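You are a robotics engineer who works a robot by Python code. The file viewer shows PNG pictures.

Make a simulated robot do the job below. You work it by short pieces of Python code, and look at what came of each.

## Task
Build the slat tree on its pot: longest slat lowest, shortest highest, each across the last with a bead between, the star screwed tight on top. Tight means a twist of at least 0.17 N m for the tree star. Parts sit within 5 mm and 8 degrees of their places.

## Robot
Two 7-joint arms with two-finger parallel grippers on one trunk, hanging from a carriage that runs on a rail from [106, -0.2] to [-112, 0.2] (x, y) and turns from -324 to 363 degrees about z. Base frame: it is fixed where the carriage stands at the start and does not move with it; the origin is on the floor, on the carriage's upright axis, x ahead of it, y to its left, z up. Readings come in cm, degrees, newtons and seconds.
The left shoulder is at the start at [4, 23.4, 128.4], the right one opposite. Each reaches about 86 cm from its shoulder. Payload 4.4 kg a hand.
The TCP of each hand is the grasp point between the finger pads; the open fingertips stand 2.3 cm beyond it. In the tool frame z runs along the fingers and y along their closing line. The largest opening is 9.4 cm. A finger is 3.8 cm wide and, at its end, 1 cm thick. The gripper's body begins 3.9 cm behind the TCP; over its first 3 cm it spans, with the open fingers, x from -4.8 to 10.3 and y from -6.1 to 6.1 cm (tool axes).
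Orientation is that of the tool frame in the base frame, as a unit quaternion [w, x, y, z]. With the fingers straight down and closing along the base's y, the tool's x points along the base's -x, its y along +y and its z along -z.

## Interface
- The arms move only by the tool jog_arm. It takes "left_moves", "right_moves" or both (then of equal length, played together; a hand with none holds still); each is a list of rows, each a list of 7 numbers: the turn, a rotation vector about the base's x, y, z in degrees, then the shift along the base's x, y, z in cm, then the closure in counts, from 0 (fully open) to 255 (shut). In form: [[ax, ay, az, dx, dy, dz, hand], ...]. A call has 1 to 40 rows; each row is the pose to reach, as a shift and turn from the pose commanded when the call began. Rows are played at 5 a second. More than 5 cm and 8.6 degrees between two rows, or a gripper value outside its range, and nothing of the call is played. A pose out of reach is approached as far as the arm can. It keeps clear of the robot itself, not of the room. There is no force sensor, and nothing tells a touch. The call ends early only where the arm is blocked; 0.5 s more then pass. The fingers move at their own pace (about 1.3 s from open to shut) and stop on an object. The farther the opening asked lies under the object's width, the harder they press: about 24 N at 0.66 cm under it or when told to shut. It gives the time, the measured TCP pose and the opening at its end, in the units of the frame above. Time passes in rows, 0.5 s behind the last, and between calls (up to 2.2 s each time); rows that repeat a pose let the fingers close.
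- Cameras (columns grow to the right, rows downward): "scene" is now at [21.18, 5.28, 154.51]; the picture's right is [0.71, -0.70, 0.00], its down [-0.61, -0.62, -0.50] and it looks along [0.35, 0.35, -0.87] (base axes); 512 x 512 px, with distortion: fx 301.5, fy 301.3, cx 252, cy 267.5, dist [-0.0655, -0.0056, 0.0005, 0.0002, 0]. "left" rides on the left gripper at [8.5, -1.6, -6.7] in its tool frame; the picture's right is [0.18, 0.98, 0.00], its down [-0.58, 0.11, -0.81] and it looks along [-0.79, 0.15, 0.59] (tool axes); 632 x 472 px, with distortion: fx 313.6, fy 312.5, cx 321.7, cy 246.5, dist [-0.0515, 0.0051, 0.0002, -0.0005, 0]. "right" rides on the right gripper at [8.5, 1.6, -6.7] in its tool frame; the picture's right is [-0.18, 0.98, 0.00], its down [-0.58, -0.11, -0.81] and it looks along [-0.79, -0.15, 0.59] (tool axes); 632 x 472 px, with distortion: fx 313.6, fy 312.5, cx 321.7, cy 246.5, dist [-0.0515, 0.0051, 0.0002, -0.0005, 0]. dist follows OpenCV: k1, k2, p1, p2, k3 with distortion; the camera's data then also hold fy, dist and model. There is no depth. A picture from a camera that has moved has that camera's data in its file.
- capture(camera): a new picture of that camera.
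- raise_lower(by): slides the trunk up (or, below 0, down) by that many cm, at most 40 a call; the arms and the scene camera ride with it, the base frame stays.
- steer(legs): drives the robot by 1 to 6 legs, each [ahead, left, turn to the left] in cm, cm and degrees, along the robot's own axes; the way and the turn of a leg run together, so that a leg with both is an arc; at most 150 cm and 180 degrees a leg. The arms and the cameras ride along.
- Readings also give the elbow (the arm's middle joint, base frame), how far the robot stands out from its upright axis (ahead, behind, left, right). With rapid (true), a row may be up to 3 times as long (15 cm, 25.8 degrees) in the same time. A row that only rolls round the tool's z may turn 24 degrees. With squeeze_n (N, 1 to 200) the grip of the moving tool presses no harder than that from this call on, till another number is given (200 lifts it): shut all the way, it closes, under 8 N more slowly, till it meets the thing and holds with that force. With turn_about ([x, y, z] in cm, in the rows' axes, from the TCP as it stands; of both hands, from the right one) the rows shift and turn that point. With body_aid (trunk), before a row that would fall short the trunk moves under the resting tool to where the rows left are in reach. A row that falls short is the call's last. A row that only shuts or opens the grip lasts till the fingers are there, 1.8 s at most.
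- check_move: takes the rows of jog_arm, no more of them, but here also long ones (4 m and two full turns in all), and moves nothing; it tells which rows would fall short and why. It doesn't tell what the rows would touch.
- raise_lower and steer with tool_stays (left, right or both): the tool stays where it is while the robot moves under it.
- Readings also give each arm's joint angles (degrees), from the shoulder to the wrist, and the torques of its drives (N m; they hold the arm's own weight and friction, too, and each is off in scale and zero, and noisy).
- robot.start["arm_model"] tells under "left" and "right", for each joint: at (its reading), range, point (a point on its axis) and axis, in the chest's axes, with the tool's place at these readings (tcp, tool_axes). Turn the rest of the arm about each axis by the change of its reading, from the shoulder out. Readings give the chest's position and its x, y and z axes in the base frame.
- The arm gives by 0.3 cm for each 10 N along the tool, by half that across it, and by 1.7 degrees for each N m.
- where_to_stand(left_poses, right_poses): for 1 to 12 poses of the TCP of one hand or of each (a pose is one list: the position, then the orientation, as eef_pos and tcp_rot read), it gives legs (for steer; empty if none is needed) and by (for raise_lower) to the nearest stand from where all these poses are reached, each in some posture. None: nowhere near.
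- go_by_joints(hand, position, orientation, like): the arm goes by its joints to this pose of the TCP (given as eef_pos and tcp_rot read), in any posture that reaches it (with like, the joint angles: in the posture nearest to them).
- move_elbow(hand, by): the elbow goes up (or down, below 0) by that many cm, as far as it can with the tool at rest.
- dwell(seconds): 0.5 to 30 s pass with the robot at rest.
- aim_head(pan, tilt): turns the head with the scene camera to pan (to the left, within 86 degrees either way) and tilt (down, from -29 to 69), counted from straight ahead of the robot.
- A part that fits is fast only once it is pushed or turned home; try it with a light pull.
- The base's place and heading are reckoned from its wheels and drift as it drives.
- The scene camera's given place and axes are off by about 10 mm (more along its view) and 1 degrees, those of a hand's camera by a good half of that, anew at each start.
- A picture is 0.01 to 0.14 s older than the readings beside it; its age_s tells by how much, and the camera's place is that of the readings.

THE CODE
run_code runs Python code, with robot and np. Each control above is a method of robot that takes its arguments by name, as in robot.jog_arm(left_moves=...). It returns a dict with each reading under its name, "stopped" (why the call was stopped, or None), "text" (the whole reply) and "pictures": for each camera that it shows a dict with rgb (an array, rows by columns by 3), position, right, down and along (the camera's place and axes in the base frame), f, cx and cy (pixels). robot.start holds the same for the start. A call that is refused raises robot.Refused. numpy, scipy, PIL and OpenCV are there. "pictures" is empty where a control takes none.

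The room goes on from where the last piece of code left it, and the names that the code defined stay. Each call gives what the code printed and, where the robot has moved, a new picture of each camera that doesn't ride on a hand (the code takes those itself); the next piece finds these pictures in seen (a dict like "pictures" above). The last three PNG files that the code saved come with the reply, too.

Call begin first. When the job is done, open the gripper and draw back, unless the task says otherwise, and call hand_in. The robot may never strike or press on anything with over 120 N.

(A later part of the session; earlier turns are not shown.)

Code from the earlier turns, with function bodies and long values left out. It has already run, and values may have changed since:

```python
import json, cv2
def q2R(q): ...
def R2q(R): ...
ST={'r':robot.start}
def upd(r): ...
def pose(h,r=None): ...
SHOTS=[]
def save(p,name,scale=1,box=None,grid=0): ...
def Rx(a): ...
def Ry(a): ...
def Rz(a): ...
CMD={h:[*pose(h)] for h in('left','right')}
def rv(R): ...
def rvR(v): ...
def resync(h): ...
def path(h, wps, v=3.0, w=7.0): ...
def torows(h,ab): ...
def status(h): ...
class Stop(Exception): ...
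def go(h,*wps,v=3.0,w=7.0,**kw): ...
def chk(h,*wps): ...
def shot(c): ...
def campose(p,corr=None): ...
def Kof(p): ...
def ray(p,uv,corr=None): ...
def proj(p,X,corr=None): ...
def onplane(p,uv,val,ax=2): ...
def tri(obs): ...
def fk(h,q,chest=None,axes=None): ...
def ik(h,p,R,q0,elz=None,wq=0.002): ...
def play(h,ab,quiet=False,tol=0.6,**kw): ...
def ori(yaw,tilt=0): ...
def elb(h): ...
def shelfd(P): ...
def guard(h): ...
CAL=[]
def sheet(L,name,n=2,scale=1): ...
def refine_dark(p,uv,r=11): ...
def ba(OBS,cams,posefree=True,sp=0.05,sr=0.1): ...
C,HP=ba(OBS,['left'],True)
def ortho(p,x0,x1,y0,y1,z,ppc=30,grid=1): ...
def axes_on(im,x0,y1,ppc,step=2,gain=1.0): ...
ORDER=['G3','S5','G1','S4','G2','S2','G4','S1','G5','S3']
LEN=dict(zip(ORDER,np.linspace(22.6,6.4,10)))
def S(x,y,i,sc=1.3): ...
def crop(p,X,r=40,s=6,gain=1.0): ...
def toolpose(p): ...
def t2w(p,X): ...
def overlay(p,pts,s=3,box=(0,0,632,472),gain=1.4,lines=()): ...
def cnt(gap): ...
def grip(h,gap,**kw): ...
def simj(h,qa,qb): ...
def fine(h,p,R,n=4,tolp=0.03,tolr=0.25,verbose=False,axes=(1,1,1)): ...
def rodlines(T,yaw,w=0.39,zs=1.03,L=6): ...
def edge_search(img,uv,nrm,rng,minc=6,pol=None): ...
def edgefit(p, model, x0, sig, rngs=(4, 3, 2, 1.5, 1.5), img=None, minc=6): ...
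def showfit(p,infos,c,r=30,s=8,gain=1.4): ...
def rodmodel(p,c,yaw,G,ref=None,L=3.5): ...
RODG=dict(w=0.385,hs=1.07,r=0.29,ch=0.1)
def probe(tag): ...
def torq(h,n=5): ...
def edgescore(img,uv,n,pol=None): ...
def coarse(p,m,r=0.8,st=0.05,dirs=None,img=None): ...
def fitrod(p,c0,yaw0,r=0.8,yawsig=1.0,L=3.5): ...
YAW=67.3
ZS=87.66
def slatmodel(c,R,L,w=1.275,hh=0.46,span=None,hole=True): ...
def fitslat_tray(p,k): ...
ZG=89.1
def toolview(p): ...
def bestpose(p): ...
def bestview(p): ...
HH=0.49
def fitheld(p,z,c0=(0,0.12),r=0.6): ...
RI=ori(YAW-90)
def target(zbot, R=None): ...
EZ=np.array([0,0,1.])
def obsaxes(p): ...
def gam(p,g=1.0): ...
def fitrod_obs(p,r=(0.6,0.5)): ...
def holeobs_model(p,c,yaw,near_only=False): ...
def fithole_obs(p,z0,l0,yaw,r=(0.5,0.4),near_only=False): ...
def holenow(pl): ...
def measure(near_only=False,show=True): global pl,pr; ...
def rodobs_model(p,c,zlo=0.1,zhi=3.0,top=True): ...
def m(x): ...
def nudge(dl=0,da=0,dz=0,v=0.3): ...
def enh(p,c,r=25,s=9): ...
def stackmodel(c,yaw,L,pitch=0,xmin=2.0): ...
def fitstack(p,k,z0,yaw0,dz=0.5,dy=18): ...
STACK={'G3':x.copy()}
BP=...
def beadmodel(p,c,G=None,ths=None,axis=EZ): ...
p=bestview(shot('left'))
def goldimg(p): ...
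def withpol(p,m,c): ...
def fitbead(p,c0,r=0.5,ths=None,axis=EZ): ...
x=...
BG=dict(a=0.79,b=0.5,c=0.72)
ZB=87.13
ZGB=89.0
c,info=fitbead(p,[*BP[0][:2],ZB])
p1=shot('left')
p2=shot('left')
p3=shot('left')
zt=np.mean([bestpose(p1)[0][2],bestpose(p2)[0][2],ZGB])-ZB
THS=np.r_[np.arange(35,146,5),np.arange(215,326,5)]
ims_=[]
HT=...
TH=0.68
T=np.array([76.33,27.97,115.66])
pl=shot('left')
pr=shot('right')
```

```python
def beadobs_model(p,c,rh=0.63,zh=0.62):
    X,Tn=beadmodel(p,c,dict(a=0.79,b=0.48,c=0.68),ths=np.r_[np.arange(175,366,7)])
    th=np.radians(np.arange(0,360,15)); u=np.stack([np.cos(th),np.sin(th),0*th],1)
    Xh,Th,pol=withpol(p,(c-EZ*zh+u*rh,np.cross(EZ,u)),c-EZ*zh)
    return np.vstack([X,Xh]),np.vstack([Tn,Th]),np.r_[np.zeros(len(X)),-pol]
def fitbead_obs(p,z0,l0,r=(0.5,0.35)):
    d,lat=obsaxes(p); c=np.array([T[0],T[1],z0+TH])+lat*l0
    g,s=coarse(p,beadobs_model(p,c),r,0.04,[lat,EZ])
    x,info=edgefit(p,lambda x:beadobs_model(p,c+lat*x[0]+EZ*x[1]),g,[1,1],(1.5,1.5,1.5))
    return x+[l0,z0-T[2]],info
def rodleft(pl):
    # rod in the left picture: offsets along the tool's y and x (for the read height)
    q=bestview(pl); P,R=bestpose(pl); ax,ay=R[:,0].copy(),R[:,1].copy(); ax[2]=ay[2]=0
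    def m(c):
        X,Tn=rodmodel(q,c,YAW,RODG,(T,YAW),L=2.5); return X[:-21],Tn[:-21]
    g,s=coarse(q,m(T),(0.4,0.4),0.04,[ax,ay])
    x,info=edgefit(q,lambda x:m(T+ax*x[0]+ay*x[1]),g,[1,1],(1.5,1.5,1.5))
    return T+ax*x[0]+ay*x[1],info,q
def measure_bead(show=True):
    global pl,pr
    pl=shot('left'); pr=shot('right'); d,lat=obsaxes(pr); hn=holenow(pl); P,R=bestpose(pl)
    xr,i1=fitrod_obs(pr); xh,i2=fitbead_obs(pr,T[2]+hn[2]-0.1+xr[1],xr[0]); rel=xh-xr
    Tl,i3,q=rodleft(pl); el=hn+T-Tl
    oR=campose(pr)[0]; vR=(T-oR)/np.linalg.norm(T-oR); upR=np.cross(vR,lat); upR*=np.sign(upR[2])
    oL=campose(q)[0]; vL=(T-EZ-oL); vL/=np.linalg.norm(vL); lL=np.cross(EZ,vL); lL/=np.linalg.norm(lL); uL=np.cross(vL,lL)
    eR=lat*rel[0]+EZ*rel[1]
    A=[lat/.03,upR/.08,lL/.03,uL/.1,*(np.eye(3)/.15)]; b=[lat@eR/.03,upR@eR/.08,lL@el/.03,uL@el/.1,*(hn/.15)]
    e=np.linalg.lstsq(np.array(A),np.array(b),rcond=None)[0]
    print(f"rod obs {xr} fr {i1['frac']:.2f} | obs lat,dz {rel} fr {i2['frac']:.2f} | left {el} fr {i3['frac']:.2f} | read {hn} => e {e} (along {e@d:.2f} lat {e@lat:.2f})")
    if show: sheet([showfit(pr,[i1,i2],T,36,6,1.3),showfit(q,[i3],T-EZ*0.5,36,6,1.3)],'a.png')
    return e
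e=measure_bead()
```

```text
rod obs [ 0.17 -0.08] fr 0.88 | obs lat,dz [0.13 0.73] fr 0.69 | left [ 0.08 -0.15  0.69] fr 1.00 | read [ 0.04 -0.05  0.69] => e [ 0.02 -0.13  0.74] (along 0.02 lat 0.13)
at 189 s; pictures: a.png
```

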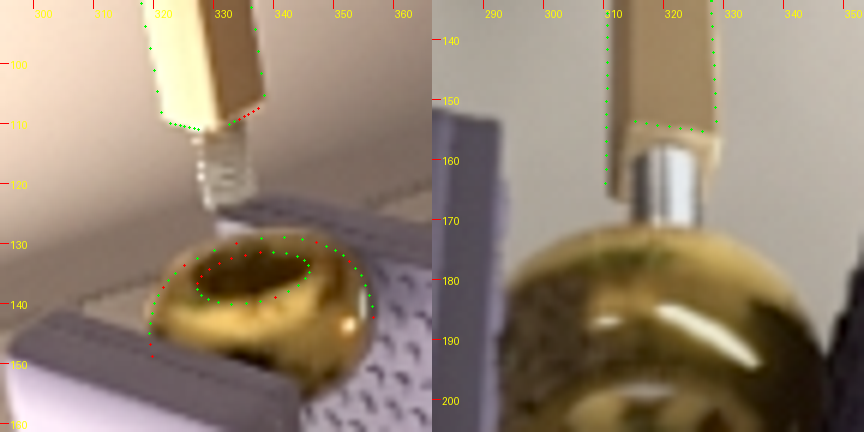

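```python
def shift(dv,v=0.3): go('left',(CMD['left'][0]+np.array(dv,float),None),v=v,quiet=True)
shift(-e+[0,0,0.5]); e=measure_bead(False)
shift([-e[0],-e[1],0]) if np.hypot(*e[:2])>0.05 else None
shift([0,0,-e[2]-0.75]); pl=shot('left'); pr=shot('right'); L1=[crop(pr,T,30,6,1.3),crop(pl,(320,200),30,6,1.5)]
shift([0,0,-0.65],0.15); pl=shot('left'); pr=shot('right'); L1+=[crop(pr,T,30,6,1.3),crop(pl,(320,200),30,6,1.5)]
print(status('left'),holenow(pl)); sheet(L1,'a.png',4)
```

```text
rod obs [ 0.17 -0.09] fr 0.86 | obs lat,dz [-0.01  0.5 ] fr 0.63 | left [ 0.03 -0.05  0.46] fr 1.00 | read [-0.05 -0.05  0.46] => e [-0.07 -0.02  0.52] (along 0.07 lat 0.00)
left p=[ 76.43  27.88 116.72] err=[ 0.09 -0.25 -0.15] rerr=[-0.22  0.05 -0.48] gap=2.38 j=[85.0, -20.6, -99.8, 100.3, 84.0, -82.9, -6.1] el=[44.57, 34.71, 137.23] t=192.8 [ 0.11 -0.06 -1.43]
at 193 s; pictures: scene, a.png
```

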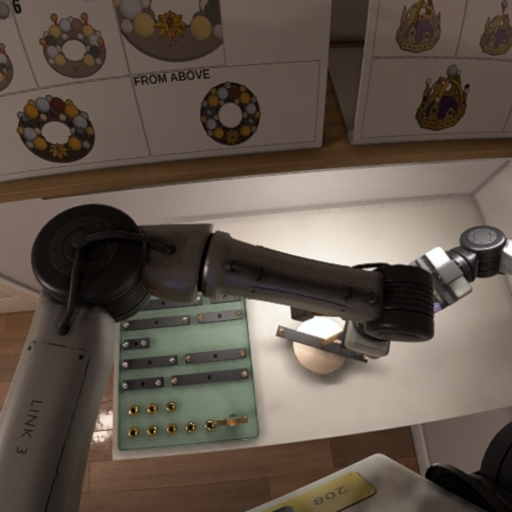

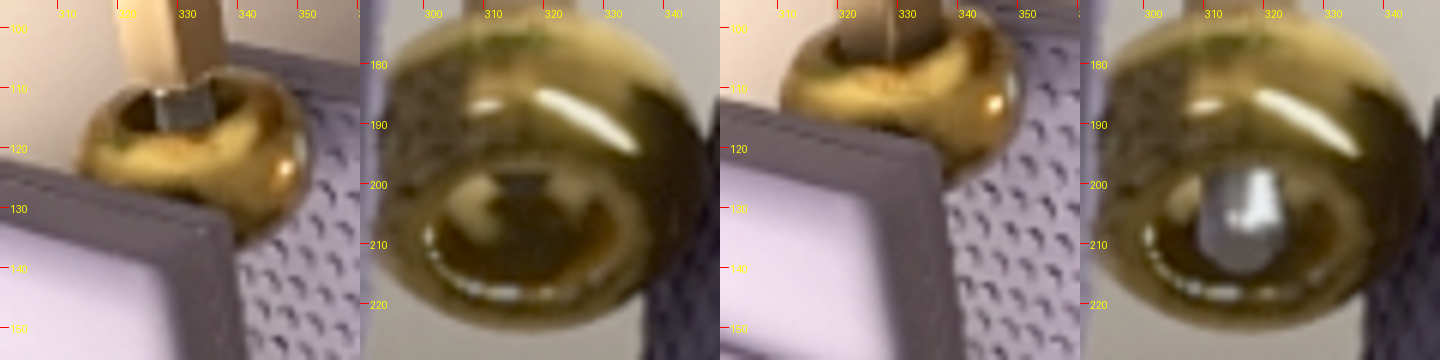

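```python
def finish(extra=None):
    global T
    pl_=shot('left'); hn=holenow(pl_); tipz=(HT[2]+TH)+hn[2]   # tool z of the tip
    dz=tipz+2.7 if extra is None else extra
    shift([0,0,-dz],0.5); a_=shot('left')
    grip('left',4.2,quiet=True); go('left',(None,None),(None,None),quiet=True)
    b_=shot('left')
    go('left',((T[0],T[1],120),None),v=1.5,quiet=True)
    c_=shot('left'); T1,yw,info=fitrod(bestview(c_),T,YAW,yawsig=3,L=2); print('rod',T1,round(yw,1),info['frac'])
    return a_,b_,c_
def inspect(k,z0,yaw0):
    go('left',((T[0]-4,T[1],122),ori(22)),((62,24,max(112,z0+12)),ori(22,-12)),quiet=True); guard('left')
    p=bestview(shot('left'))
    if k is None: return crop(p,[T[0],T[1],z0],100,2,1.2)
    x,info=fitstack(p,k,z0,yaw0); STACK[k]=x; print(k,'on tree',x,'fr %.2f'%info['frac'],'yaw err %.1f'%(x[3]-yaw0))
    return showfit(p,[info],[T[0],T[1],z0],100,2,1.2)
def pick_slat(k):
    global HT,TH
    x,y=HP[k][:2]
    go('left',((48,28,104),ori(5),cnt(3.7)),quiet=True); guard('left')
    go('left',((x,y,96),ori(0)),((x,y,92),None),quiet=True); guard('left')
    p=shot('left'); q=bestview(p)
    c0=np.array([x,y,ZS]); d_,s=coarse(q,slatmodel(c0,np.eye(3),0,hh=HH),0.6); c0=c0+[d_[0],d_[1],0]
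    xx,info=edgefit(q,lambda x:slatmodel(np.array([x[0],x[1],ZS]),np.eye(3),0,hh=HH),c0[:2],[1,1],(2,1.5,1.5))
    c=np.array([*xx,ZS]); off=c-bestpose(p)[0]; print(k,'hole',c,'vs',HP[k],'fr %.2f'%info['frac'])
    if info['frac']<0.7 or np.linalg.norm(c-HP[k])>0.5:
        showfit(q,[info],c,60,5).save('a.png'); raise Stop('slat not found')
    g=CMD['left'][0]+off; g[2]=ZG
    go('left',(g,ori(0.2)),v=0.8,quiet=True)
    p1=shot('left'); grip('left',0,squeeze_n=14,quiet=True); p2=shot('left')
    go('left',(g+[0,0,1],None,None,0.5),(g+[0,0,8],None),v=2,quiet=True); p3=shot('left')
    zt=np.mean([bestpose(p1)[0][2],bestpose(p2)[0][2],ZG])-ZS
    H=[fitheld(q,zt,(0,0.05)) for q in(p1,p2,p3)]; print('held',[h[0] for h in H],[round(h[1]['frac'],2) for h in H],'gap',ST['r']['left_finger_gap'])
    HT=H[2][0]; TH=1.2
    if not 2.3<ST['r']['left_finger_gap']<2.7 or np.linalg.norm(H[2][0]-H[1][0])>0.15 or H[2][1]['frac']<0.6:
        sheet([p2,p3],'a.png'); raise Stop('grasp doubtful')
def to_rod(R,dz=0.8):
    global RI; RI=R
    yw=np.degrees(np.arctan2(-R[1,0],-R[0,0]))
    go('left',((45,27,105),ori(yw*0.3)),((58,30,121.5),RI),quiet=True); guard('left')
    go('left',(target(T[2]+3),RI),v=2.5,quiet=True); go('left',(target(T[2]+dz),RI),v=0.7,quiet=True); guard('left')
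def measure_slat():
    global pl,pr,I1,I2
    pl=shot('left'); pr=shot('right'); d,lat=obsaxes(pr); hn=holenow(pl)
    xr,I1=fitrod_obs(pr); xh,I2=fithole_obs(pr,T[2]+hn[2]-0.1+xr[1],xr[0],YAW); rel=xh-xr
    print(f"rod obs {xr} fr {I1['frac']:.2f} | obs lat,dz {rel} fr {I2['frac']:.2f} | read along {hn@d:.2f} lat {hn@lat:.2f} dz {hn[2]:.2f}")
    if I1['frac']<0.5 or I2['frac']<0.7 or abs(rel[0]-hn@lat)>0.4 or abs(rel[1]-hn[2])>0.4:
        showfit(pr,[I1,I2],T,36,8,1.5).save('a.png'); raise Stop('measure doubtful')
    return lat*rel[0]+EZ*rel[1]+d*(hn@d)*0.7
def insert(meas):
    e=meas(); shift(-e+[0,0,0.5]); e=meas()
    if np.hypot(*e[:2])>0.06: shift([-e[0],-e[1],0]); e=meas()
    shift([-e[0]*.5,-e[1]*.5,-e[2]-0.75]); a_=shot('right'); b_=shot('left')
    shift([0,0,-0.65],0.15); c_=shot('right'); d_=shot('left'); print('inserted, by readings',holenow(d_))
    return [crop(a_,T-[0,0,.5],25,8,1.5),crop(c_,T-[0,0,.5],25,8,1.5),enh(d_,(317,205),25,8)]
finish(); im=inspect(None,93,0)
pick_slat('S5'); to_rod(ori(YAW+1.0)); L1=insert(measure_slat); sheet([im]+L1,'a.png',4)
```

```text
rod [ 76.4   28.   115.66] 70.2 0.9821428571428571
S5 hole [37.08 43.44 87.66] vs [37.01 43.44 87.67] fr 1.00
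held [array([0.09, 0.02, 1.4 ]), array([ 0.09, -0.02,  1.4 ]), array([ 0.09, -0.02,  1.4 ])] [np.float64(1.0), np.float64(1.0), np.float64(1.0)] gap 2.56
rod obs [ 0.17 -0.1 ] fr 0.95 | obs lat,dz [0.07 0.67] fr 1.00 | read along -0.08 lat 0.09 dz 0.66
rod obs [ 0.17 -0.09] fr 0.88 | obs lat,dz [0.   0.44] fr 1.00 | read along 0.02 lat 0.04 dz 0.56
inserted, by readings [-0.04 -0.1  -1.21]
at 219 s; pictures: scene, a.png
```

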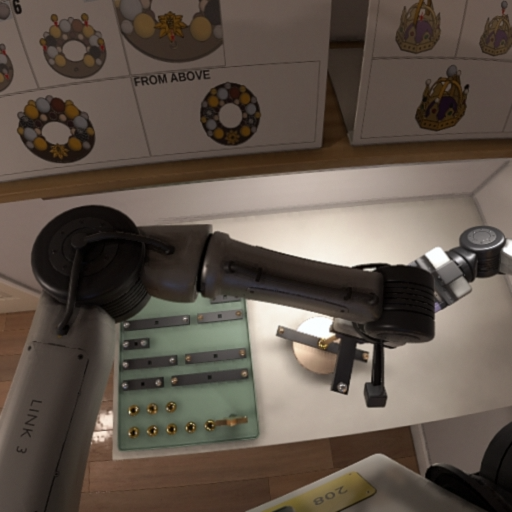

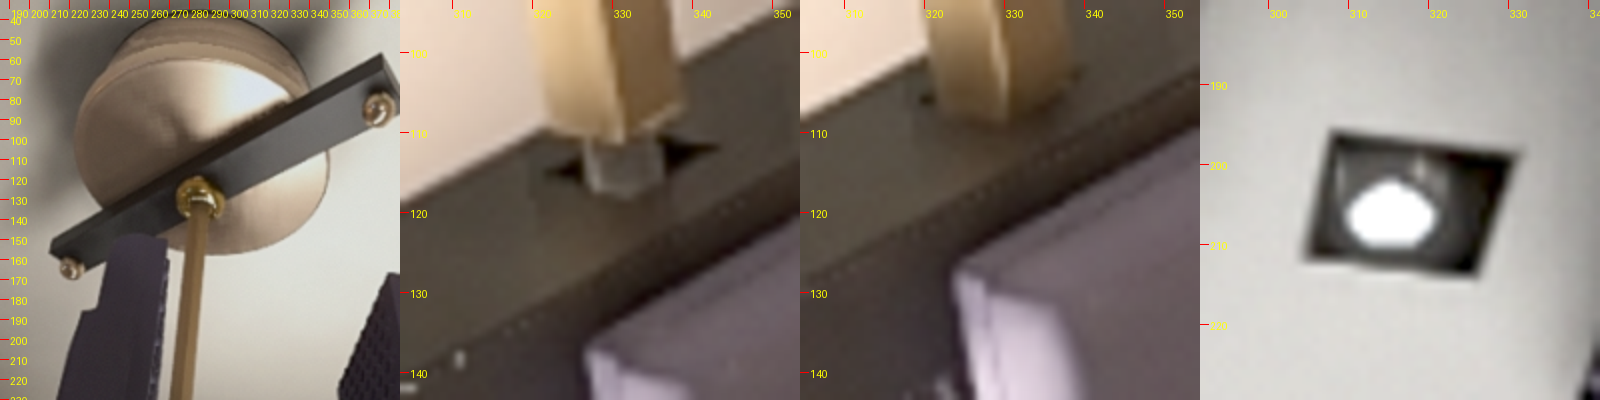

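```python
def pick_bead(i,pos=None):
    global HT,TH
    x,y=(BP[i] if pos is None else pos)[:2]
    go('left',((44,25,103),ori(5),cnt(3.9)),quiet=True); guard('left')
    go('left',((x,y+1,96),ori(0)),((x,y,92),None),quiet=True); guard('left')
    p=shot('left'); q=bestview(p); c,info=fitbead(q,[x,y,ZB],0.6); print('bead',i,c,'fr %.2f'%info['frac'])
    if info['frac']<0.8: showfit(q,[info],c,60,5).save('a.png'); raise Stop('bead not found')
    g=CMD['left'][0]+c-bestpose(p)[0]; g[2]=ZGB
    go('left',(g,ori(0)),v=0.8,quiet=True)
    p1=shot('left'); grip('left',0,squeeze_n=14,quiet=True); p2=shot('left')
    go('left',(g+[0,0,1],None,None,0.5),(g+[0,1,7.5],None),v=2,quiet=True); p3=shot('left')
    zt=np.mean([bestpose(p1)[0][2],bestpose(p2)[0][2],ZGB])-ZB
    H=[fitbead(toolview(q),[0,0,zt],ths=THS) for q in(p1,p2,p3)]; print('held',[h[0] for h in H],['%.2f'%h[1]['frac'] for h in H],'gap',ST['r']['left_finger_gap'])
    HT=(H[2][0]+H[1][0])/2; TH=0.68
    if not 2.2<ST['r']['left_finger_gap']<2.7 or np.linalg.norm(H[2][0]-H[1][0])>0.15 or H[2][1]['frac']<0.55:
        sheet([p2,p3],'a.png'); raise Stop('grasp doubtful')
def mb():
    e=measure_bead(False)
    if np.hypot(*e[:2])>0.5: measure_bead(True); raise Stop('bead measure doubtful')
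    return e
finish(); im=inspect('S5',94.6,YAW)
pick_bead(1); to_rod(ori(YAW-90)); L1=insert(mb); sheet([im]+L1,'a.png',4)
```

```text
rod [ 76.37  27.59 115.66] 70.6 0.7142857142857143
S5 on tree [-0.38 -0.17 94.94 67.98  0.83] fr 0.79 yaw err 0.7
bead 1 [38.4  17.39 87.13] fr 1.00
held [array([ 0.02, -0.09,  1.89]), array([-0.06,  0.01,  1.89]), array([-0.08,  0.01,  1.89])] ['0.98', '0.80', '0.89'] gap 2.42
rod obs [ 0.17 -0.09] fr 0.86 | obs lat,dz [0.23 0.78] fr 0.60 | left [-0.   -0.27  0.79] fr 1.00 | read [-0.07 -0.27  0.79] => e [-0.05 -0.26  0.83] (along 0.13 lat 0.24)
rod obs [ 0.17 -0.09] fr 0.86 | obs lat,dz [-0.08  0.38] fr 0.60 | left [-0.12  0.12  0.42] fr 0.91 | read [0.08 0.07 0.42] => e [-0.    0.09  0.36] (along -0.03 lat -0.08)
rod obs [ 0.17 -0.09] fr 0.88 | obs lat,dz [-0.07  0.37] fr 0.62 | left [0.1  0.08 0.42] fr 1.00 | read [0.08 0.08 0.42] => e [0.07 0.09 0.38] (along -0.10 lat -0.07)
inserted, by readings [ 0.09 -0.07 -1.4 ]
at 243 s; pictures: scene, a.png
```

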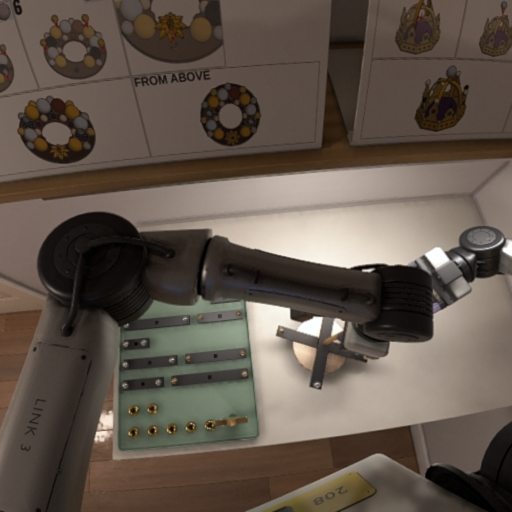

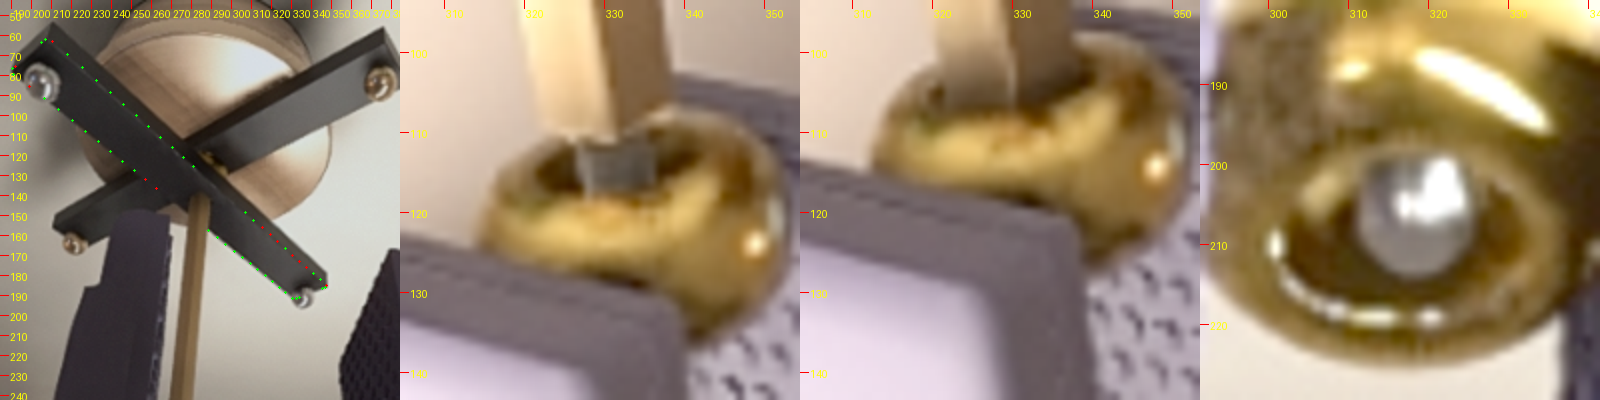

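```python
def stackmodel2(o,c,yaw,L,pitch=0,yaw_ref=None):
    R=Rz(yaw)@Ry(pitch); oo=(o-c)@Rz(yaw if yaw_ref is None else yaw_ref); sy=np.sign(oo[1]); X=[];Tn=[]
    for s_ in np.r_[np.linspace(min(2.5,L/2-1.5),L/2-0.2,12),-np.linspace(min(2.5,L/2-1.5),L/2-0.2,12)]:
        X.append([s_,sy*1.275,-1.2]); Tn.append([1,0,0]); X.append([s_,sy*1.275,0]); Tn.append([1,0,0])
        if abs(s_)<L/2-2 or s_*oo[0]>0: X.append([s_,-sy*1.275,0]); Tn.append([1,0,0])
    sx=np.sign(oo[0])
    for y in np.linspace(-1.1,1.1,6): X.append([sx*L/2,y,-1.2]); Tn.append([0,1,0])
    for z in (-.3,-.6,-.9): X.append([-sx*L/2,sy*1.275,z]); Tn.append([0,0,1])
    return np.array(X)@R.T+c,np.array(Tn,float)@R.T
def fitstack(p,k,z0,yaw0,dz=0.6,dy=18):
    img=gam(p,1.5); best=None; o,_=campose(p)
    for yw in np.arange(yaw0-dy,yaw0+dy+.1,1.0):
        g,s=coarse(p,stackmodel2(o,np.array([T[0],T[1],z0]),yw,LEN[k],0,yaw0),(dz,0.1),0.1,[EZ,Rz(yw)[:,1]],img=img)
        if best is None or s>best[0]: best=(s,yw,g)
    _,yw,g=best; of=Rz(yw)[:,1]*g[1]
    x,info=edgefit(p,lambda x:stackmodel2(o,np.array([T[0]+x[0],T[1]+x[1],x[2]]),x[3],LEN[k],x[4],yaw0),[of[0],of[1],z0+g[0],yw,0],[.05,.05,1,5,1],(2,1.5,1.5),img=img)
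    return x,info
finish(); im=inspect('S5',94.6,YAW)
pick_slat('G1'); to_rod(ori(YAW-90+1)); L1=insert(measure_slat); sheet([im]+L1,'a.png',4)
```

```text
rod [ 76.33  27.97 115.66] 69.0 1.0
S5 on tree [ 0.19 -0.02 94.42 69.34 -0.81] fr 0.77 yaw err 2.0
G1 hole [48.26 23.43 87.66] vs [48.29 23.34 87.65] fr 1.00
held [array([-0.09,  0.33,  1.33]), array([-0.08,  0.01,  1.33]), array([-0.08,  0.01,  1.33])] [np.float64(1.0), np.float64(1.0), np.float64(1.0)] gap 2.53
rod obs [ 0.17 -0.09] fr 0.88 | obs lat,dz [0.21 0.65] fr 1.00 | read along 0.01 lat 0.21 dz 0.75
rod obs [ 0.17 -0.1 ] fr 0.98 | obs lat,dz [-0.02  0.5 ] fr 1.00 | read along -0.05 lat -0.06 dz 0.56
inserted, by readings [ 0.09  0.19 -1.26]
at 268 s; pictures: scene, a.png
```

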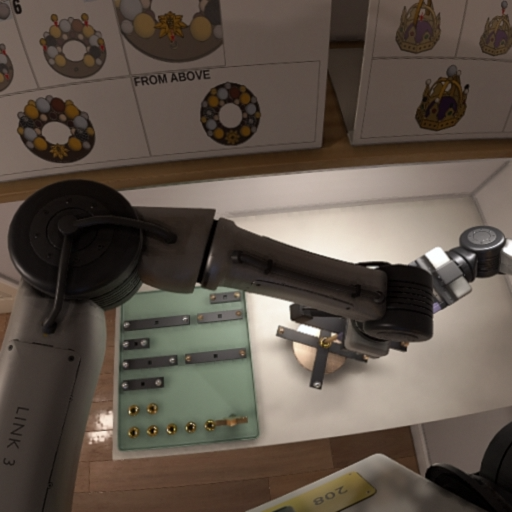

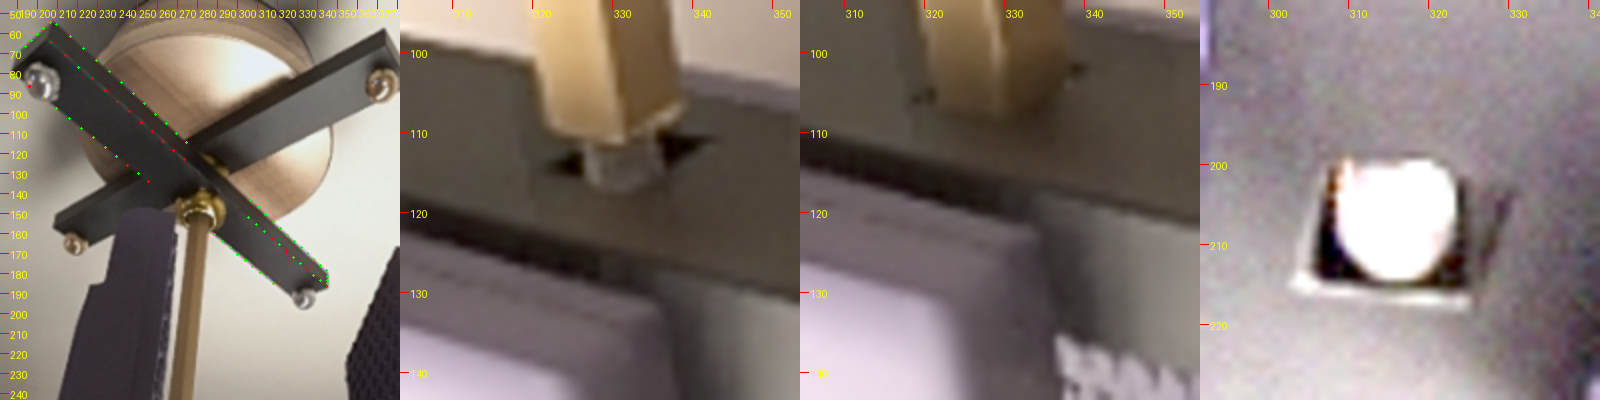

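```python
print(status('left'))
PITCH=2.5
def zof(k): return 92.0+PITCH*ORDER.index(k)
def yawof(k): return YAW-90 if ORDER.index(k)%2==0 else YAW
finish(); im=inspect('G1',zof('G1'),yawof('G1'))
print(status('left'))
if elb('left')[2]>130:
    upd(robot.move_elbow(hand='left',by=127-elb('left')[2])); resync('left'); print(status('left'))
pick_bead(2); to_rod(ori(YAW-90)); L1=insert(mb); sheet([im]+L1,'a.png',4); print(status('left'))
```

```text
left p=[ 76.33  28.18 116.98] err=[0.15 0.01 0.04] rerr=[-0.04 -0.23 -0.45] gap=2.53 j=[91.9, -21.7, -103.7, 100.5, 89.2, -75.3, -4.6] el=[45.67, 34.51, 141.78] t=267.7
rod [ 76.32  28.01 115.66] 69.6 1.0
G1 on tree [  0.04   0.06  97.11 -22.83  -0.59] fr 0.69 yaw err -0.1
left p=[ 62.    23.88 112.04] err=[ 0.   -0.12  0.04] rerr=[-0.12 -0.42 -0.22] gap=4.19 j=[83.1, 3.2, -111.1, 130.9, 60.8, -70.4, 50.7] el=[29.12, 34.03, 135.44] t=275.1
left p=[ 62.05  23.9  112.03] err=[0. 0. 0.] rerr=[0. 0. 0.] gap=4.19 j=[69.1, 7.1, -101.0, 130.6, 57.5, -84.4, 42.2] el=[27.3, 31.26, 127.15] t=276.1
bead 2 [33.82 17.4  87.13] fr 1.00
held [array([ 0.05, -0.08,  1.84]), array([-0.01,  0.03,  1.84]), array([-0.03, -0.  ,  1.84])] ['0.96', '0.74', '0.96'] gap 2.35
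rod obs [ 0.18 -0.09] fr 0.88 | obs lat,dz [-0.03  0.78] fr 0.60 | left [0.07 0.   0.8 ] fr 1.00 | read [0.04 0.05 0.8 ] => e [-0.    0.02  0.8 ] (along -0.01 lat -0.02)
rod obs [ 0.18 -0.09] fr 0.88 | obs lat,dz [0.04 0.3 ] fr 0.62 | left [-0.23 -0.04  0.48] fr 0.89 | read [ 0.06 -0.1   0.48] => e [-0.07 -0.07  0.36] (along 0.09 lat 0.05)
rod obs [ 0.17 -0.09] fr 0.88 | obs lat,dz [0.07 0.49] fr 0.60 | left [-0.11  0.05  0.42] fr 0.91 | read [0.01 0.   0.42] => e [ 0.1  -0.02  0.39] (along -0.09 lat 0.05)
inserted, by readings [-0.02  0.07 -1.36]
left p=[ 76.29  27.98 116.88] err=[-0.04 -0.04 -0.  ] rerr=[ 0.47  0.02 -0.26] gap=2.35 j=[81.9, -20.1, -97.8, 100.8, 81.2, -86.7, -5.9] el=[44.19, 34.61, 135.53] t=293.6
at 294 s; pictures: scene, a.png
```

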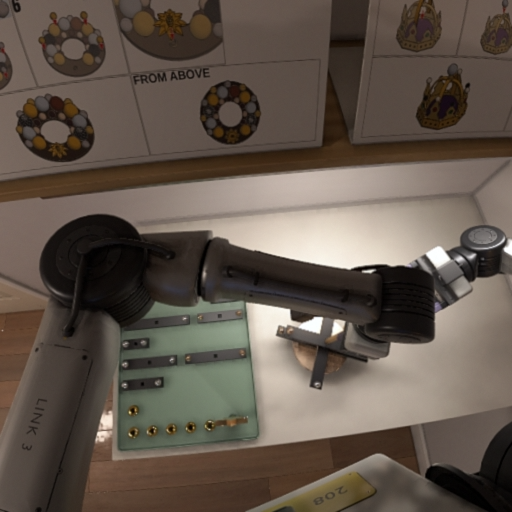

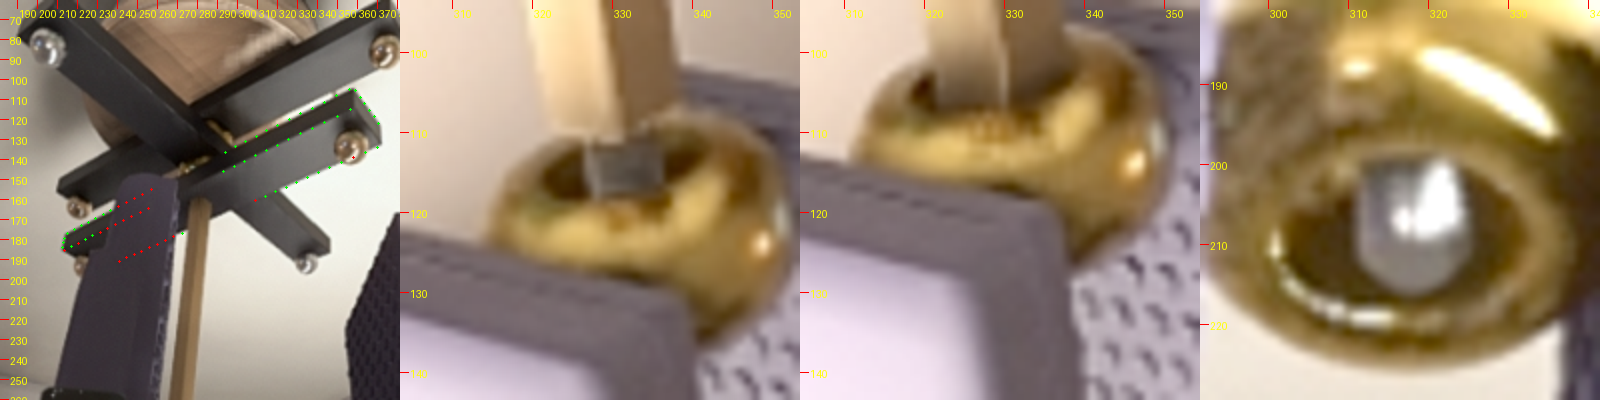

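```python
def inspect(k,z0,yaw0):
    go('left',((T[0]-4,T[1],122),ori(22),cnt(8)),((63,23,max(112,z0+14)),ori(22,-12)),quiet=True); guard('left')
    if elb('left')[2]>131+max(0,z0-98)*0.4:
        upd(robot.move_elbow(hand='left',by=-5)); resync('left')
    p=bestview(shot('left'))
    x,info=fitstack(p,k,z0,yaw0); STACK[k]=x; print(k,'on tree',x,'fr %.2f'%info['frac'],'yaw err %.1f'%(x[3]-yaw0),'z err %.2f'%(x[2]-z0))
    im=showfit(p,[info],[T[0],T[1],z0],100,2,1.2)
    if abs(x[2]-z0)>0.45 or abs(x[3]-yaw0)>5: save(p,'a.png',1.5); raise Stop('check the stack')
    return im
def next_slat(k):
    prev=ORDER[ORDER.index(k)-1]
    finish(); im=inspect(prev,zof(prev),yawof(prev))
    pick_slat(k); to_rod(ori(yawof(k)+0.5)); L1=insert(measure_slat); sheet([im]+L1,'a.png',4); print(status('left'))
def next_bead(i,prev):
    finish(); im=inspect(prev,zof(prev),yawof(prev))
    pick_bead(i); to_rod(ori(YAW-90)); L1=insert(mb); sheet([im]+L1,'a.png',4); print(status('left'))
next_slat('S4')
```

```text
rod [ 76.34  28.   115.66] 69.9 1.0
G1 on tree [  0.34   0.11  96.85 -23.23  -1.03] fr 0.86 yaw err -0.5 z err -0.15
S4 hole [35.24 38.46 87.66] vs [35.18 38.44 87.64] fr 1.00
held [array([-0.03,  0.07,  1.4 ]), array([ 0.08, -0.04,  1.4 ]), array([ 0.08, -0.04,  1.4 ])] [np.float64(1.0), np.float64(1.0), np.float64(1.0)] gap 2.57
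rod obs [ 0.17 -0.09] fr 0.88 | obs lat,dz [-0.13  0.69] fr 1.00 | read along -0.07 lat 0.01 dz 0.79
rod obs [ 0.17 -0.11] fr 0.90 | obs lat,dz [-0.    0.43] fr 1.00 | read along -0.01 lat 0.07 dz 0.46
inserted, by readings [ 0.02 -0.08 -1.23]
left p=[ 76.4   27.98 117.06] err=[0.08 0.06 0.02] rerr=[ 0.13  0.22 -0.23] gap=2.57 j=[81.1, -20.1, -97.0, 100.6, 81.1, -87.9, 84.4] el=[44.31, 34.54, 135.0] t=318.4
at 318 s; pictures: scene, a.png
```

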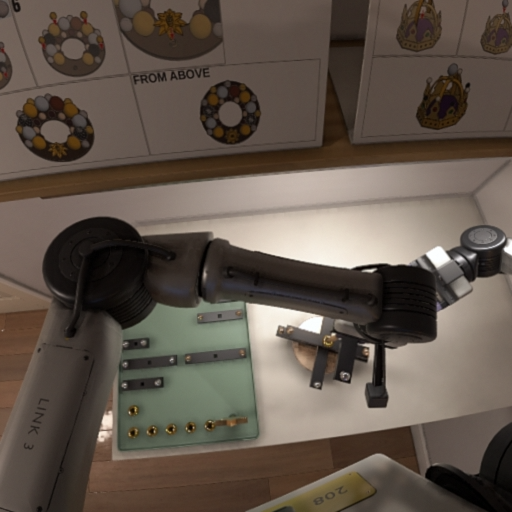

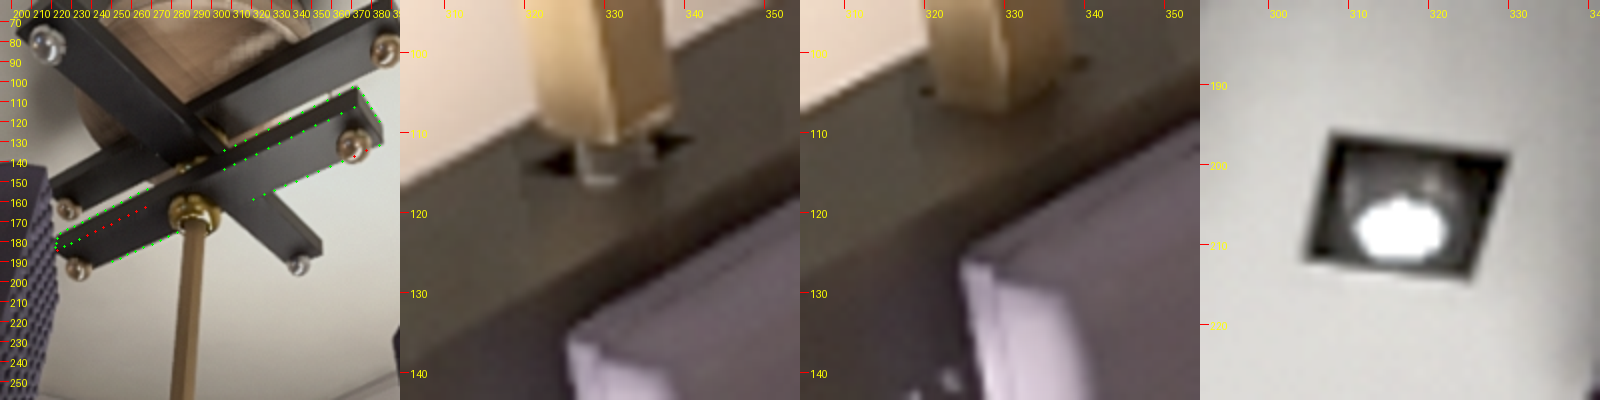

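```python
next_bead(3,'S4')
```

```text
rod [ 76.43  27.96 115.66] 65.6 0.8571428571428571
S4 on tree [ 0.01 -0.04 99.68 66.1   0.23] fr 0.78 yaw err -1.2 z err 0.18
bead 3 [29.24 17.44 87.13] fr 1.00
held [array([ 0.19, -0.15,  1.84]), array([0.12, 0.  , 1.84]), array([ 0.12, -0.  ,  1.84])] ['1.00', '0.83', '0.83'] gap 2.4
rod obs [ 0.17 -0.13] fr 0.83 | obs lat,dz [0.05 0.74] fr 0.46 | left [ 0.02 -0.16  0.75] fr 1.00 | read [ 0.02 -0.14  0.75] => e [-0.12 -0.12  0.81] (along 0.15 lat 0.08)
rod obs [ 0.17 -0.09] fr 0.88 | obs lat,dz [0.1  0.55] fr 0.54 | left [ 0.1  -0.02  0.55] fr 1.00 | read [ 0.13 -0.06  0.55] => e [ 0.17 -0.04  0.5 ] (along -0.15 lat 0.09)
rod obs [ 0.18 -0.1 ] fr 0.88 | obs lat,dz [-0.08  0.4 ] fr 0.52 | left [-0.23  0.09  0.53] fr 0.91 | read [-0.06 -0.02  0.53] => e [-0.1   0.06  0.44] (along 0.08 lat -0.08)
inserted, by readings [ 0.07 -0.02 -1.31]
left p=[ 76.54  27.94 116.8 ] err=[ 0.1  -0.11 -0.03] rerr=[-0.13 -0.09  0.21] gap=2.4 j=[81.1, -20.3, -97.8, 100.2, 80.9, -86.9, -5.7] el=[44.32, 34.39, 134.87] t=345.6
at 346 s; pictures: scene, a.png
```

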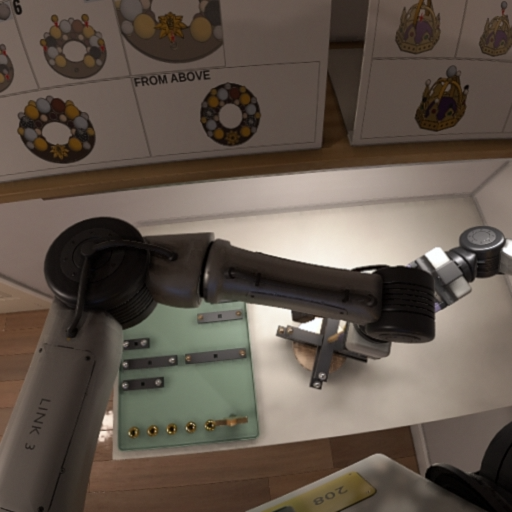

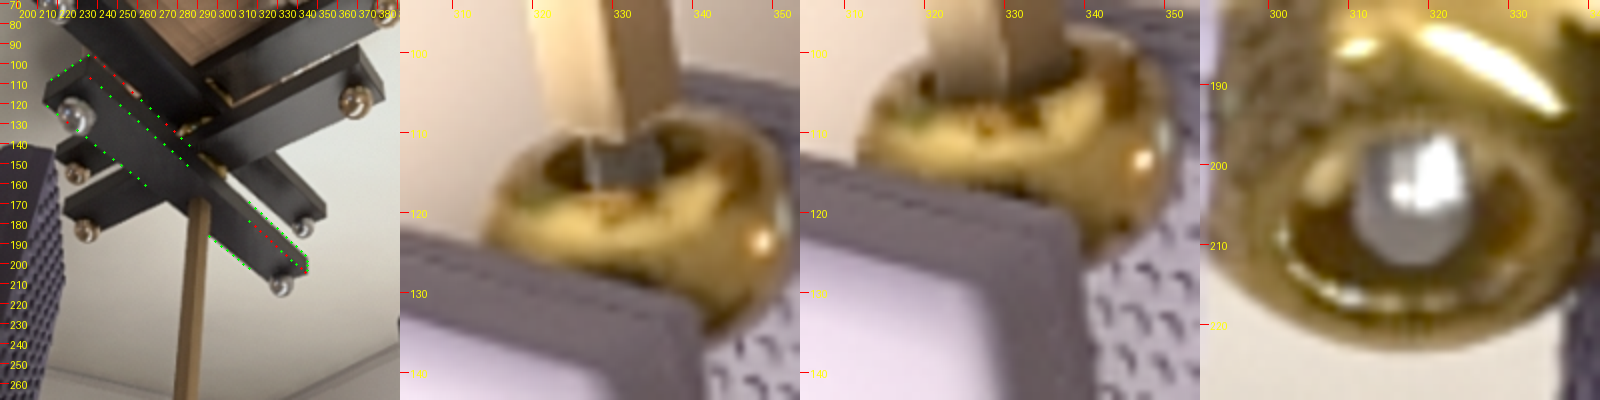

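```python
next_slat('G2')
```

```text
rod [ 76.35  28.   115.66] 70.3 1.0
S4 on tree [ 0.07 -0.02 99.57 66.22  0.01] fr 0.78 yaw err -1.1 z err 0.07
G2 hole [50.08 28.38 87.66] vs [50.12 28.33 87.65] fr 1.00
held [array([-0.09, -0.01,  1.35]), array([-0.11, -0.02,  1.35]), array([-0.11, -0.01,  1.35])] [np.float64(1.0), np.float64(1.0), np.float64(0.82)] gap 2.58
rod obs [ 0.18 -0.11] fr 0.86 | obs lat,dz [0.17 0.65] fr 1.00 | read along 0.02 lat 0.15 dz 0.72
rod obs [ 0.17 -0.1 ] fr 0.86 | obs lat,dz [-0.01  0.58] fr 1.00 | read along -0.07 lat -0.04 dz 0.65
inserted, by readings [-0.02  0.08 -1.33]
left p=[ 76.14  28.16 116.91] err=[-0.03 -0.01  0.04] rerr=[-0.18 -0.32  0.05] gap=2.58 j=[92.3, -21.6, -103.8, 100.7, 89.5, -74.9, -4.6] el=[45.46, 34.67, 141.54] t=369.2
at 369 s; pictures: scene, a.png
```

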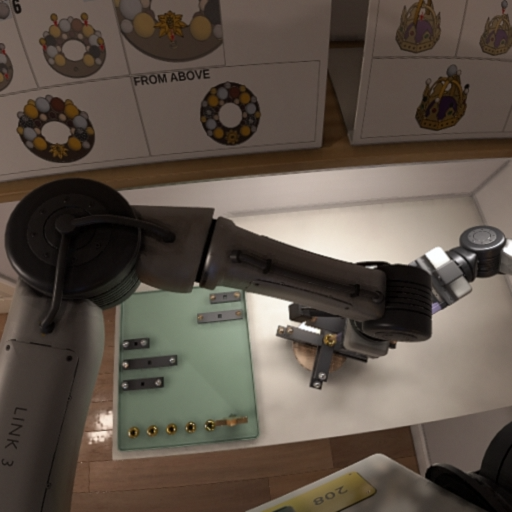

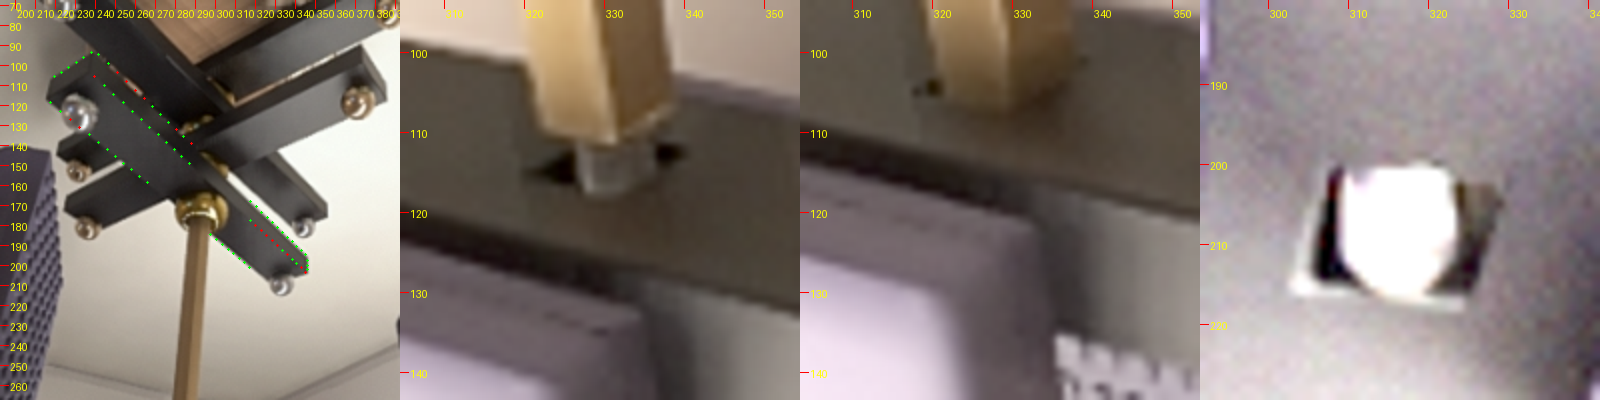

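```python
next_bead(4,'G2')
```

```text
rod [ 76.35  27.99 115.66] 69.9 0.9821428571428571
G2 on tree [  0.04  -0.11 102.12 -22.79   0.07] fr 0.91 yaw err -0.1 z err 0.12
bead 4 [29.19 12.4  87.13] fr 0.85
held [array([ 0.  , -0.03,  1.64]), array([-0.05,  0.05,  1.64]), array([-0.08,  0.01,  1.64])] ['0.70', '0.57', '0.76'] gap 2.37
rod obs [ 0.17 -0.09] fr 0.88 | obs lat,dz [-0.16  0.48] fr 0.52 | left [-0.2   0.19  0.44] fr 0.91 | read [0.   0.19 0.44] => e [-0.06  0.15  0.43] (along 0.01 lat -0.16)
rod obs [ 0.17 -0.1 ] fr 0.95 | obs lat,dz [0.04 0.59] fr 0.60 | left [-0.16  0.05  0.55] fr 0.91 | read [0.02 0.06 0.55] => e [ 0.04 -0.01  0.52] (along -0.04 lat 0.02)
inserted, by readings [ 0.    0.01 -1.32]
left p=[ 76.28  28.   116.66] err=[-0.02  0.18 -0.27] rerr=[-0.02 -0.11 -0.26] gap=2.37 j=[80.1, -19.7, -97.1, 100.7, 80.2, -88.1, -6.3] el=[44.22, 34.38, 134.69] t=395.8
at 396 s; pictures: scene, a.png
```

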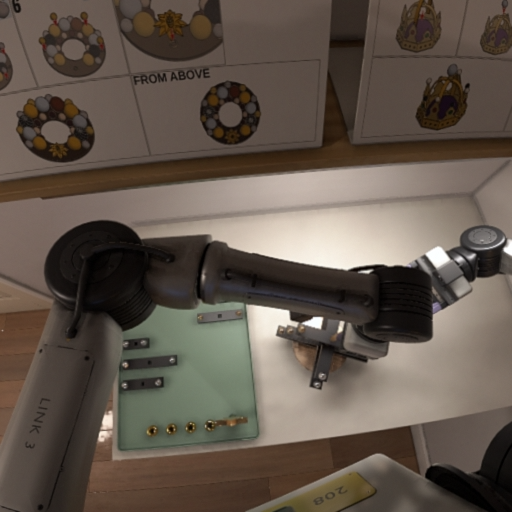

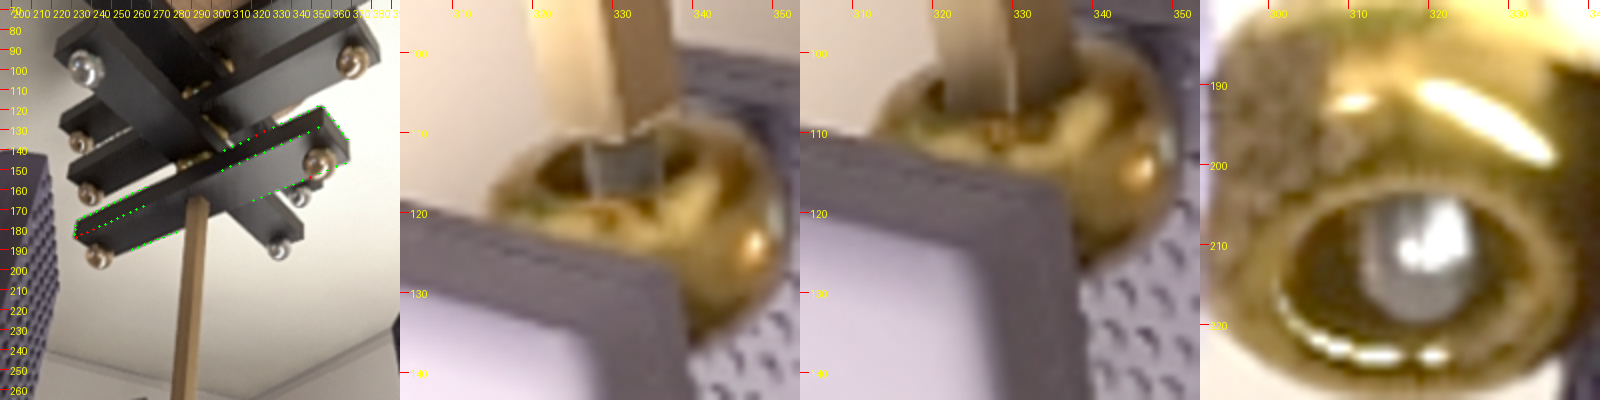

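```python
ZGB=89.1
next_slat('S2')
```

```text
rod [ 76.35  27.99 115.66] 69.5 0.9464285714285714
G2 on tree [  0.04  -0.06 102.26 -22.47   0.33] fr 0.91 yaw err 0.2 z err 0.26
S2 hole [33.44 28.41 87.66] vs [33.34 28.38 87.66] fr 1.00
held [array([-0.24,  0.02,  1.2 ]), array([-0.24, -0.01,  1.2 ]), array([-0.24, -0.  ,  1.2 ])] [np.float64(1.0), np.float64(1.0), np.float64(1.0)] gap 2.57
rod obs [ 0.18 -0.09] fr 0.88 | obs lat,dz [-0.18  0.46] fr 1.00 | read along -0.16 lat -0.20 dz 0.51
rod obs [ 0.17 -0.11] fr 0.83 | obs lat,dz [-0.03  0.48] fr 1.00 | read along 0.08 lat -0.01 dz 0.61
rod obs [ 0.17 -0.09] fr 0.88 | obs lat,dz [-0.04  0.47] fr 1.00 | read along 0.07 lat -0.01 dz 0.60
inserted, by readings [ 0.03 -0.02 -1.26]
left p=[ 76.25  27.72 116.84] err=[-0.03  0.19 -0.19] rerr=[-0.1  -0.06 -0.39] gap=2.57 j=[76.9, -19.4, -95.5, 100.9, 77.8, -91.3, 83.7] el=[44.05, 33.68, 132.88] t=421.1
at 421 s; pictures: scene, a.png
```

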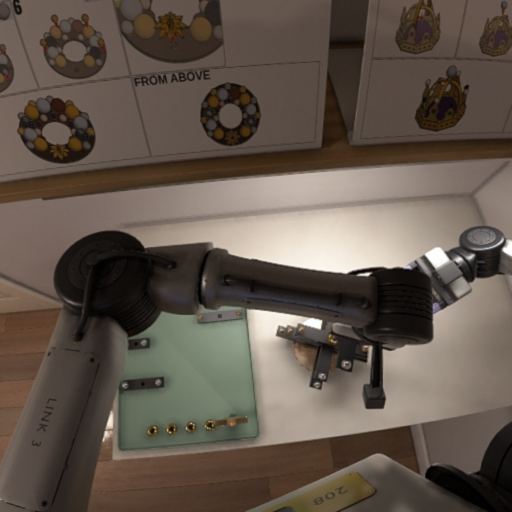

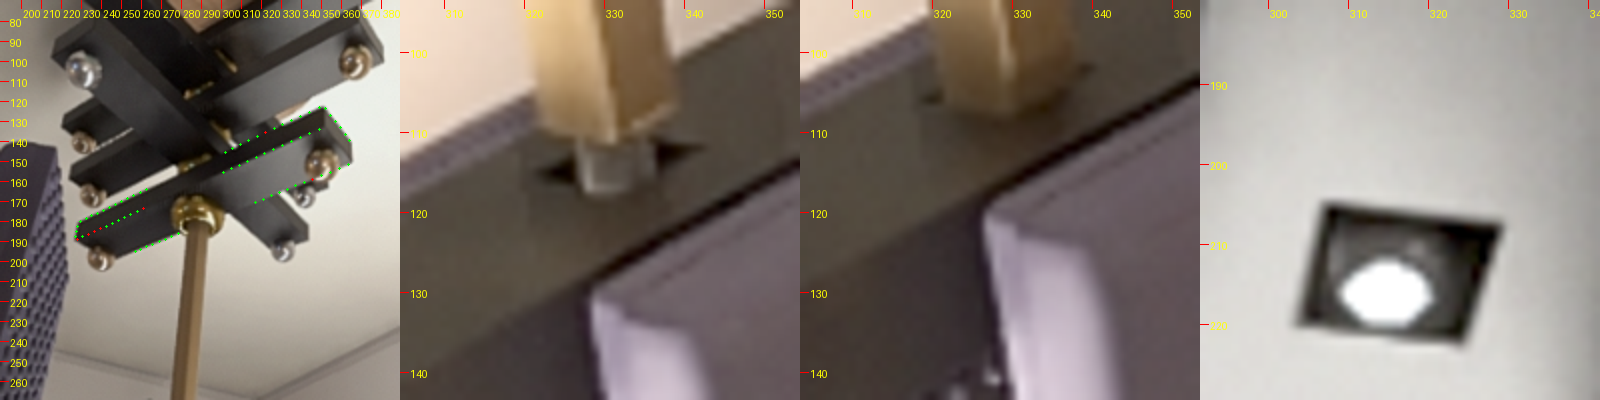

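```python
CMD['left'][0]=CMD['left'][0]+[0,0.19,-0.22]; ZGB=89.03
import inspect as _i
def zbias():
    L=[s for s in SHOTS[-8:] if s['cam']=='left' and 'cmd' in s][-3:]
    return np.mean([bestpose(s)[0]-s['cmd'][0] for s in L],0)
def rebias():
    # after a resync: move a little, and set the record to the mean of several readings
    E=[]
    for dv in ([0,0,.6],[0,0,-.6]):
        shift(dv,0.6); p=shot('left'); E.append(bestpose(p)[0]-CMD['left'][0])
    CMD['left'][0]=CMD['left'][0]+np.mean(E,0); print('rebias',np.mean(E,0))
def inspect(k,z0,yaw0):
    go('left',((T[0]-4,T[1],122),ori(22),cnt(8)),((63,23,max(112,z0+14)),ori(22,-12)),quiet=True); guard('left')
    if elb('left')[2]>131+max(0,z0-98)*0.45:
        upd(robot.move_elbow(hand='left',by=-5)); resync('left'); rebias()
    p=bestview(shot('left'))
    x,info=fitstack(p,k,z0,yaw0); STACK[k]=x; print(k,'on tree',x,'fr %.2f'%info['frac'],'yaw err %.1f'%(x[3]-yaw0),'z err %.2f'%(x[2]-z0))
    im=showfit(p,[info],[T[0],T[1],z0],100,2,1.2)
    if abs(x[2]-z0)>0.55 or abs(x[3]-yaw0)>5: save(p,'a.png',1.5); raise Stop('check the stack')
    return im
next_bead(5,'S2')
```

```text
rod [ 76.43  28.04 115.66] 65.9 0.8214285714285714
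S2 on tree [  0.01  -0.02 104.69  66.98   0.05] fr 0.76 yaw err -0.3 z err 0.19
bead 5 [33.75 12.41 87.13] fr 1.00
held [array([0.01, 0.05, 1.88]), array([-0.08,  0.04,  1.88]), array([-0.12, -0.01,  1.88])] ['0.76', '0.57', '0.76'] gap 2.39
rod obs [ 0.17 -0.09] fr 0.86 | obs lat,dz [-0.01  0.69] fr 0.52 | left [-0.21  0.01  0.73] fr 0.89 | read [ 0.02 -0.01  0.73] => e [-0.08 -0.01  0.7 ] (along 0.08 lat -0.02)
rod obs [ 0.18 -0.09] fr 0.88 | obs lat,dz [0.06 0.56] fr 0.54 | left [-0.17  0.01  0.54] fr 0.89 | read [ 0.12 -0.02  0.54] => e [ 0.04 -0.04  0.5 ] (along -0.03 lat 0.05)
rod obs [ 0.17 -0.09] fr 0.88 | obs lat,dz [-0.02  0.48] fr 0.56 | left [-0.35  0.04  0.49] fr 0.89 | read [ 0.03 -0.04  0.49] => e [-0.11 -0.01  0.46] (along 0.11 lat -0.03)
inserted, by readings [-0.01 -0.1  -1.38]
left p=[ 76.29  27.93 116.86] err=[-0.04 -0.12 -0.1 ] rerr=[ 0.27  0.18 -0.26] gap=2.39 j=[82.2, -20.1, -98.3, 100.7, 81.5, -86.1, -5.8] el=[44.48, 34.21, 135.78] t=447.7
at 448 s; pictures: scene, a.png
```

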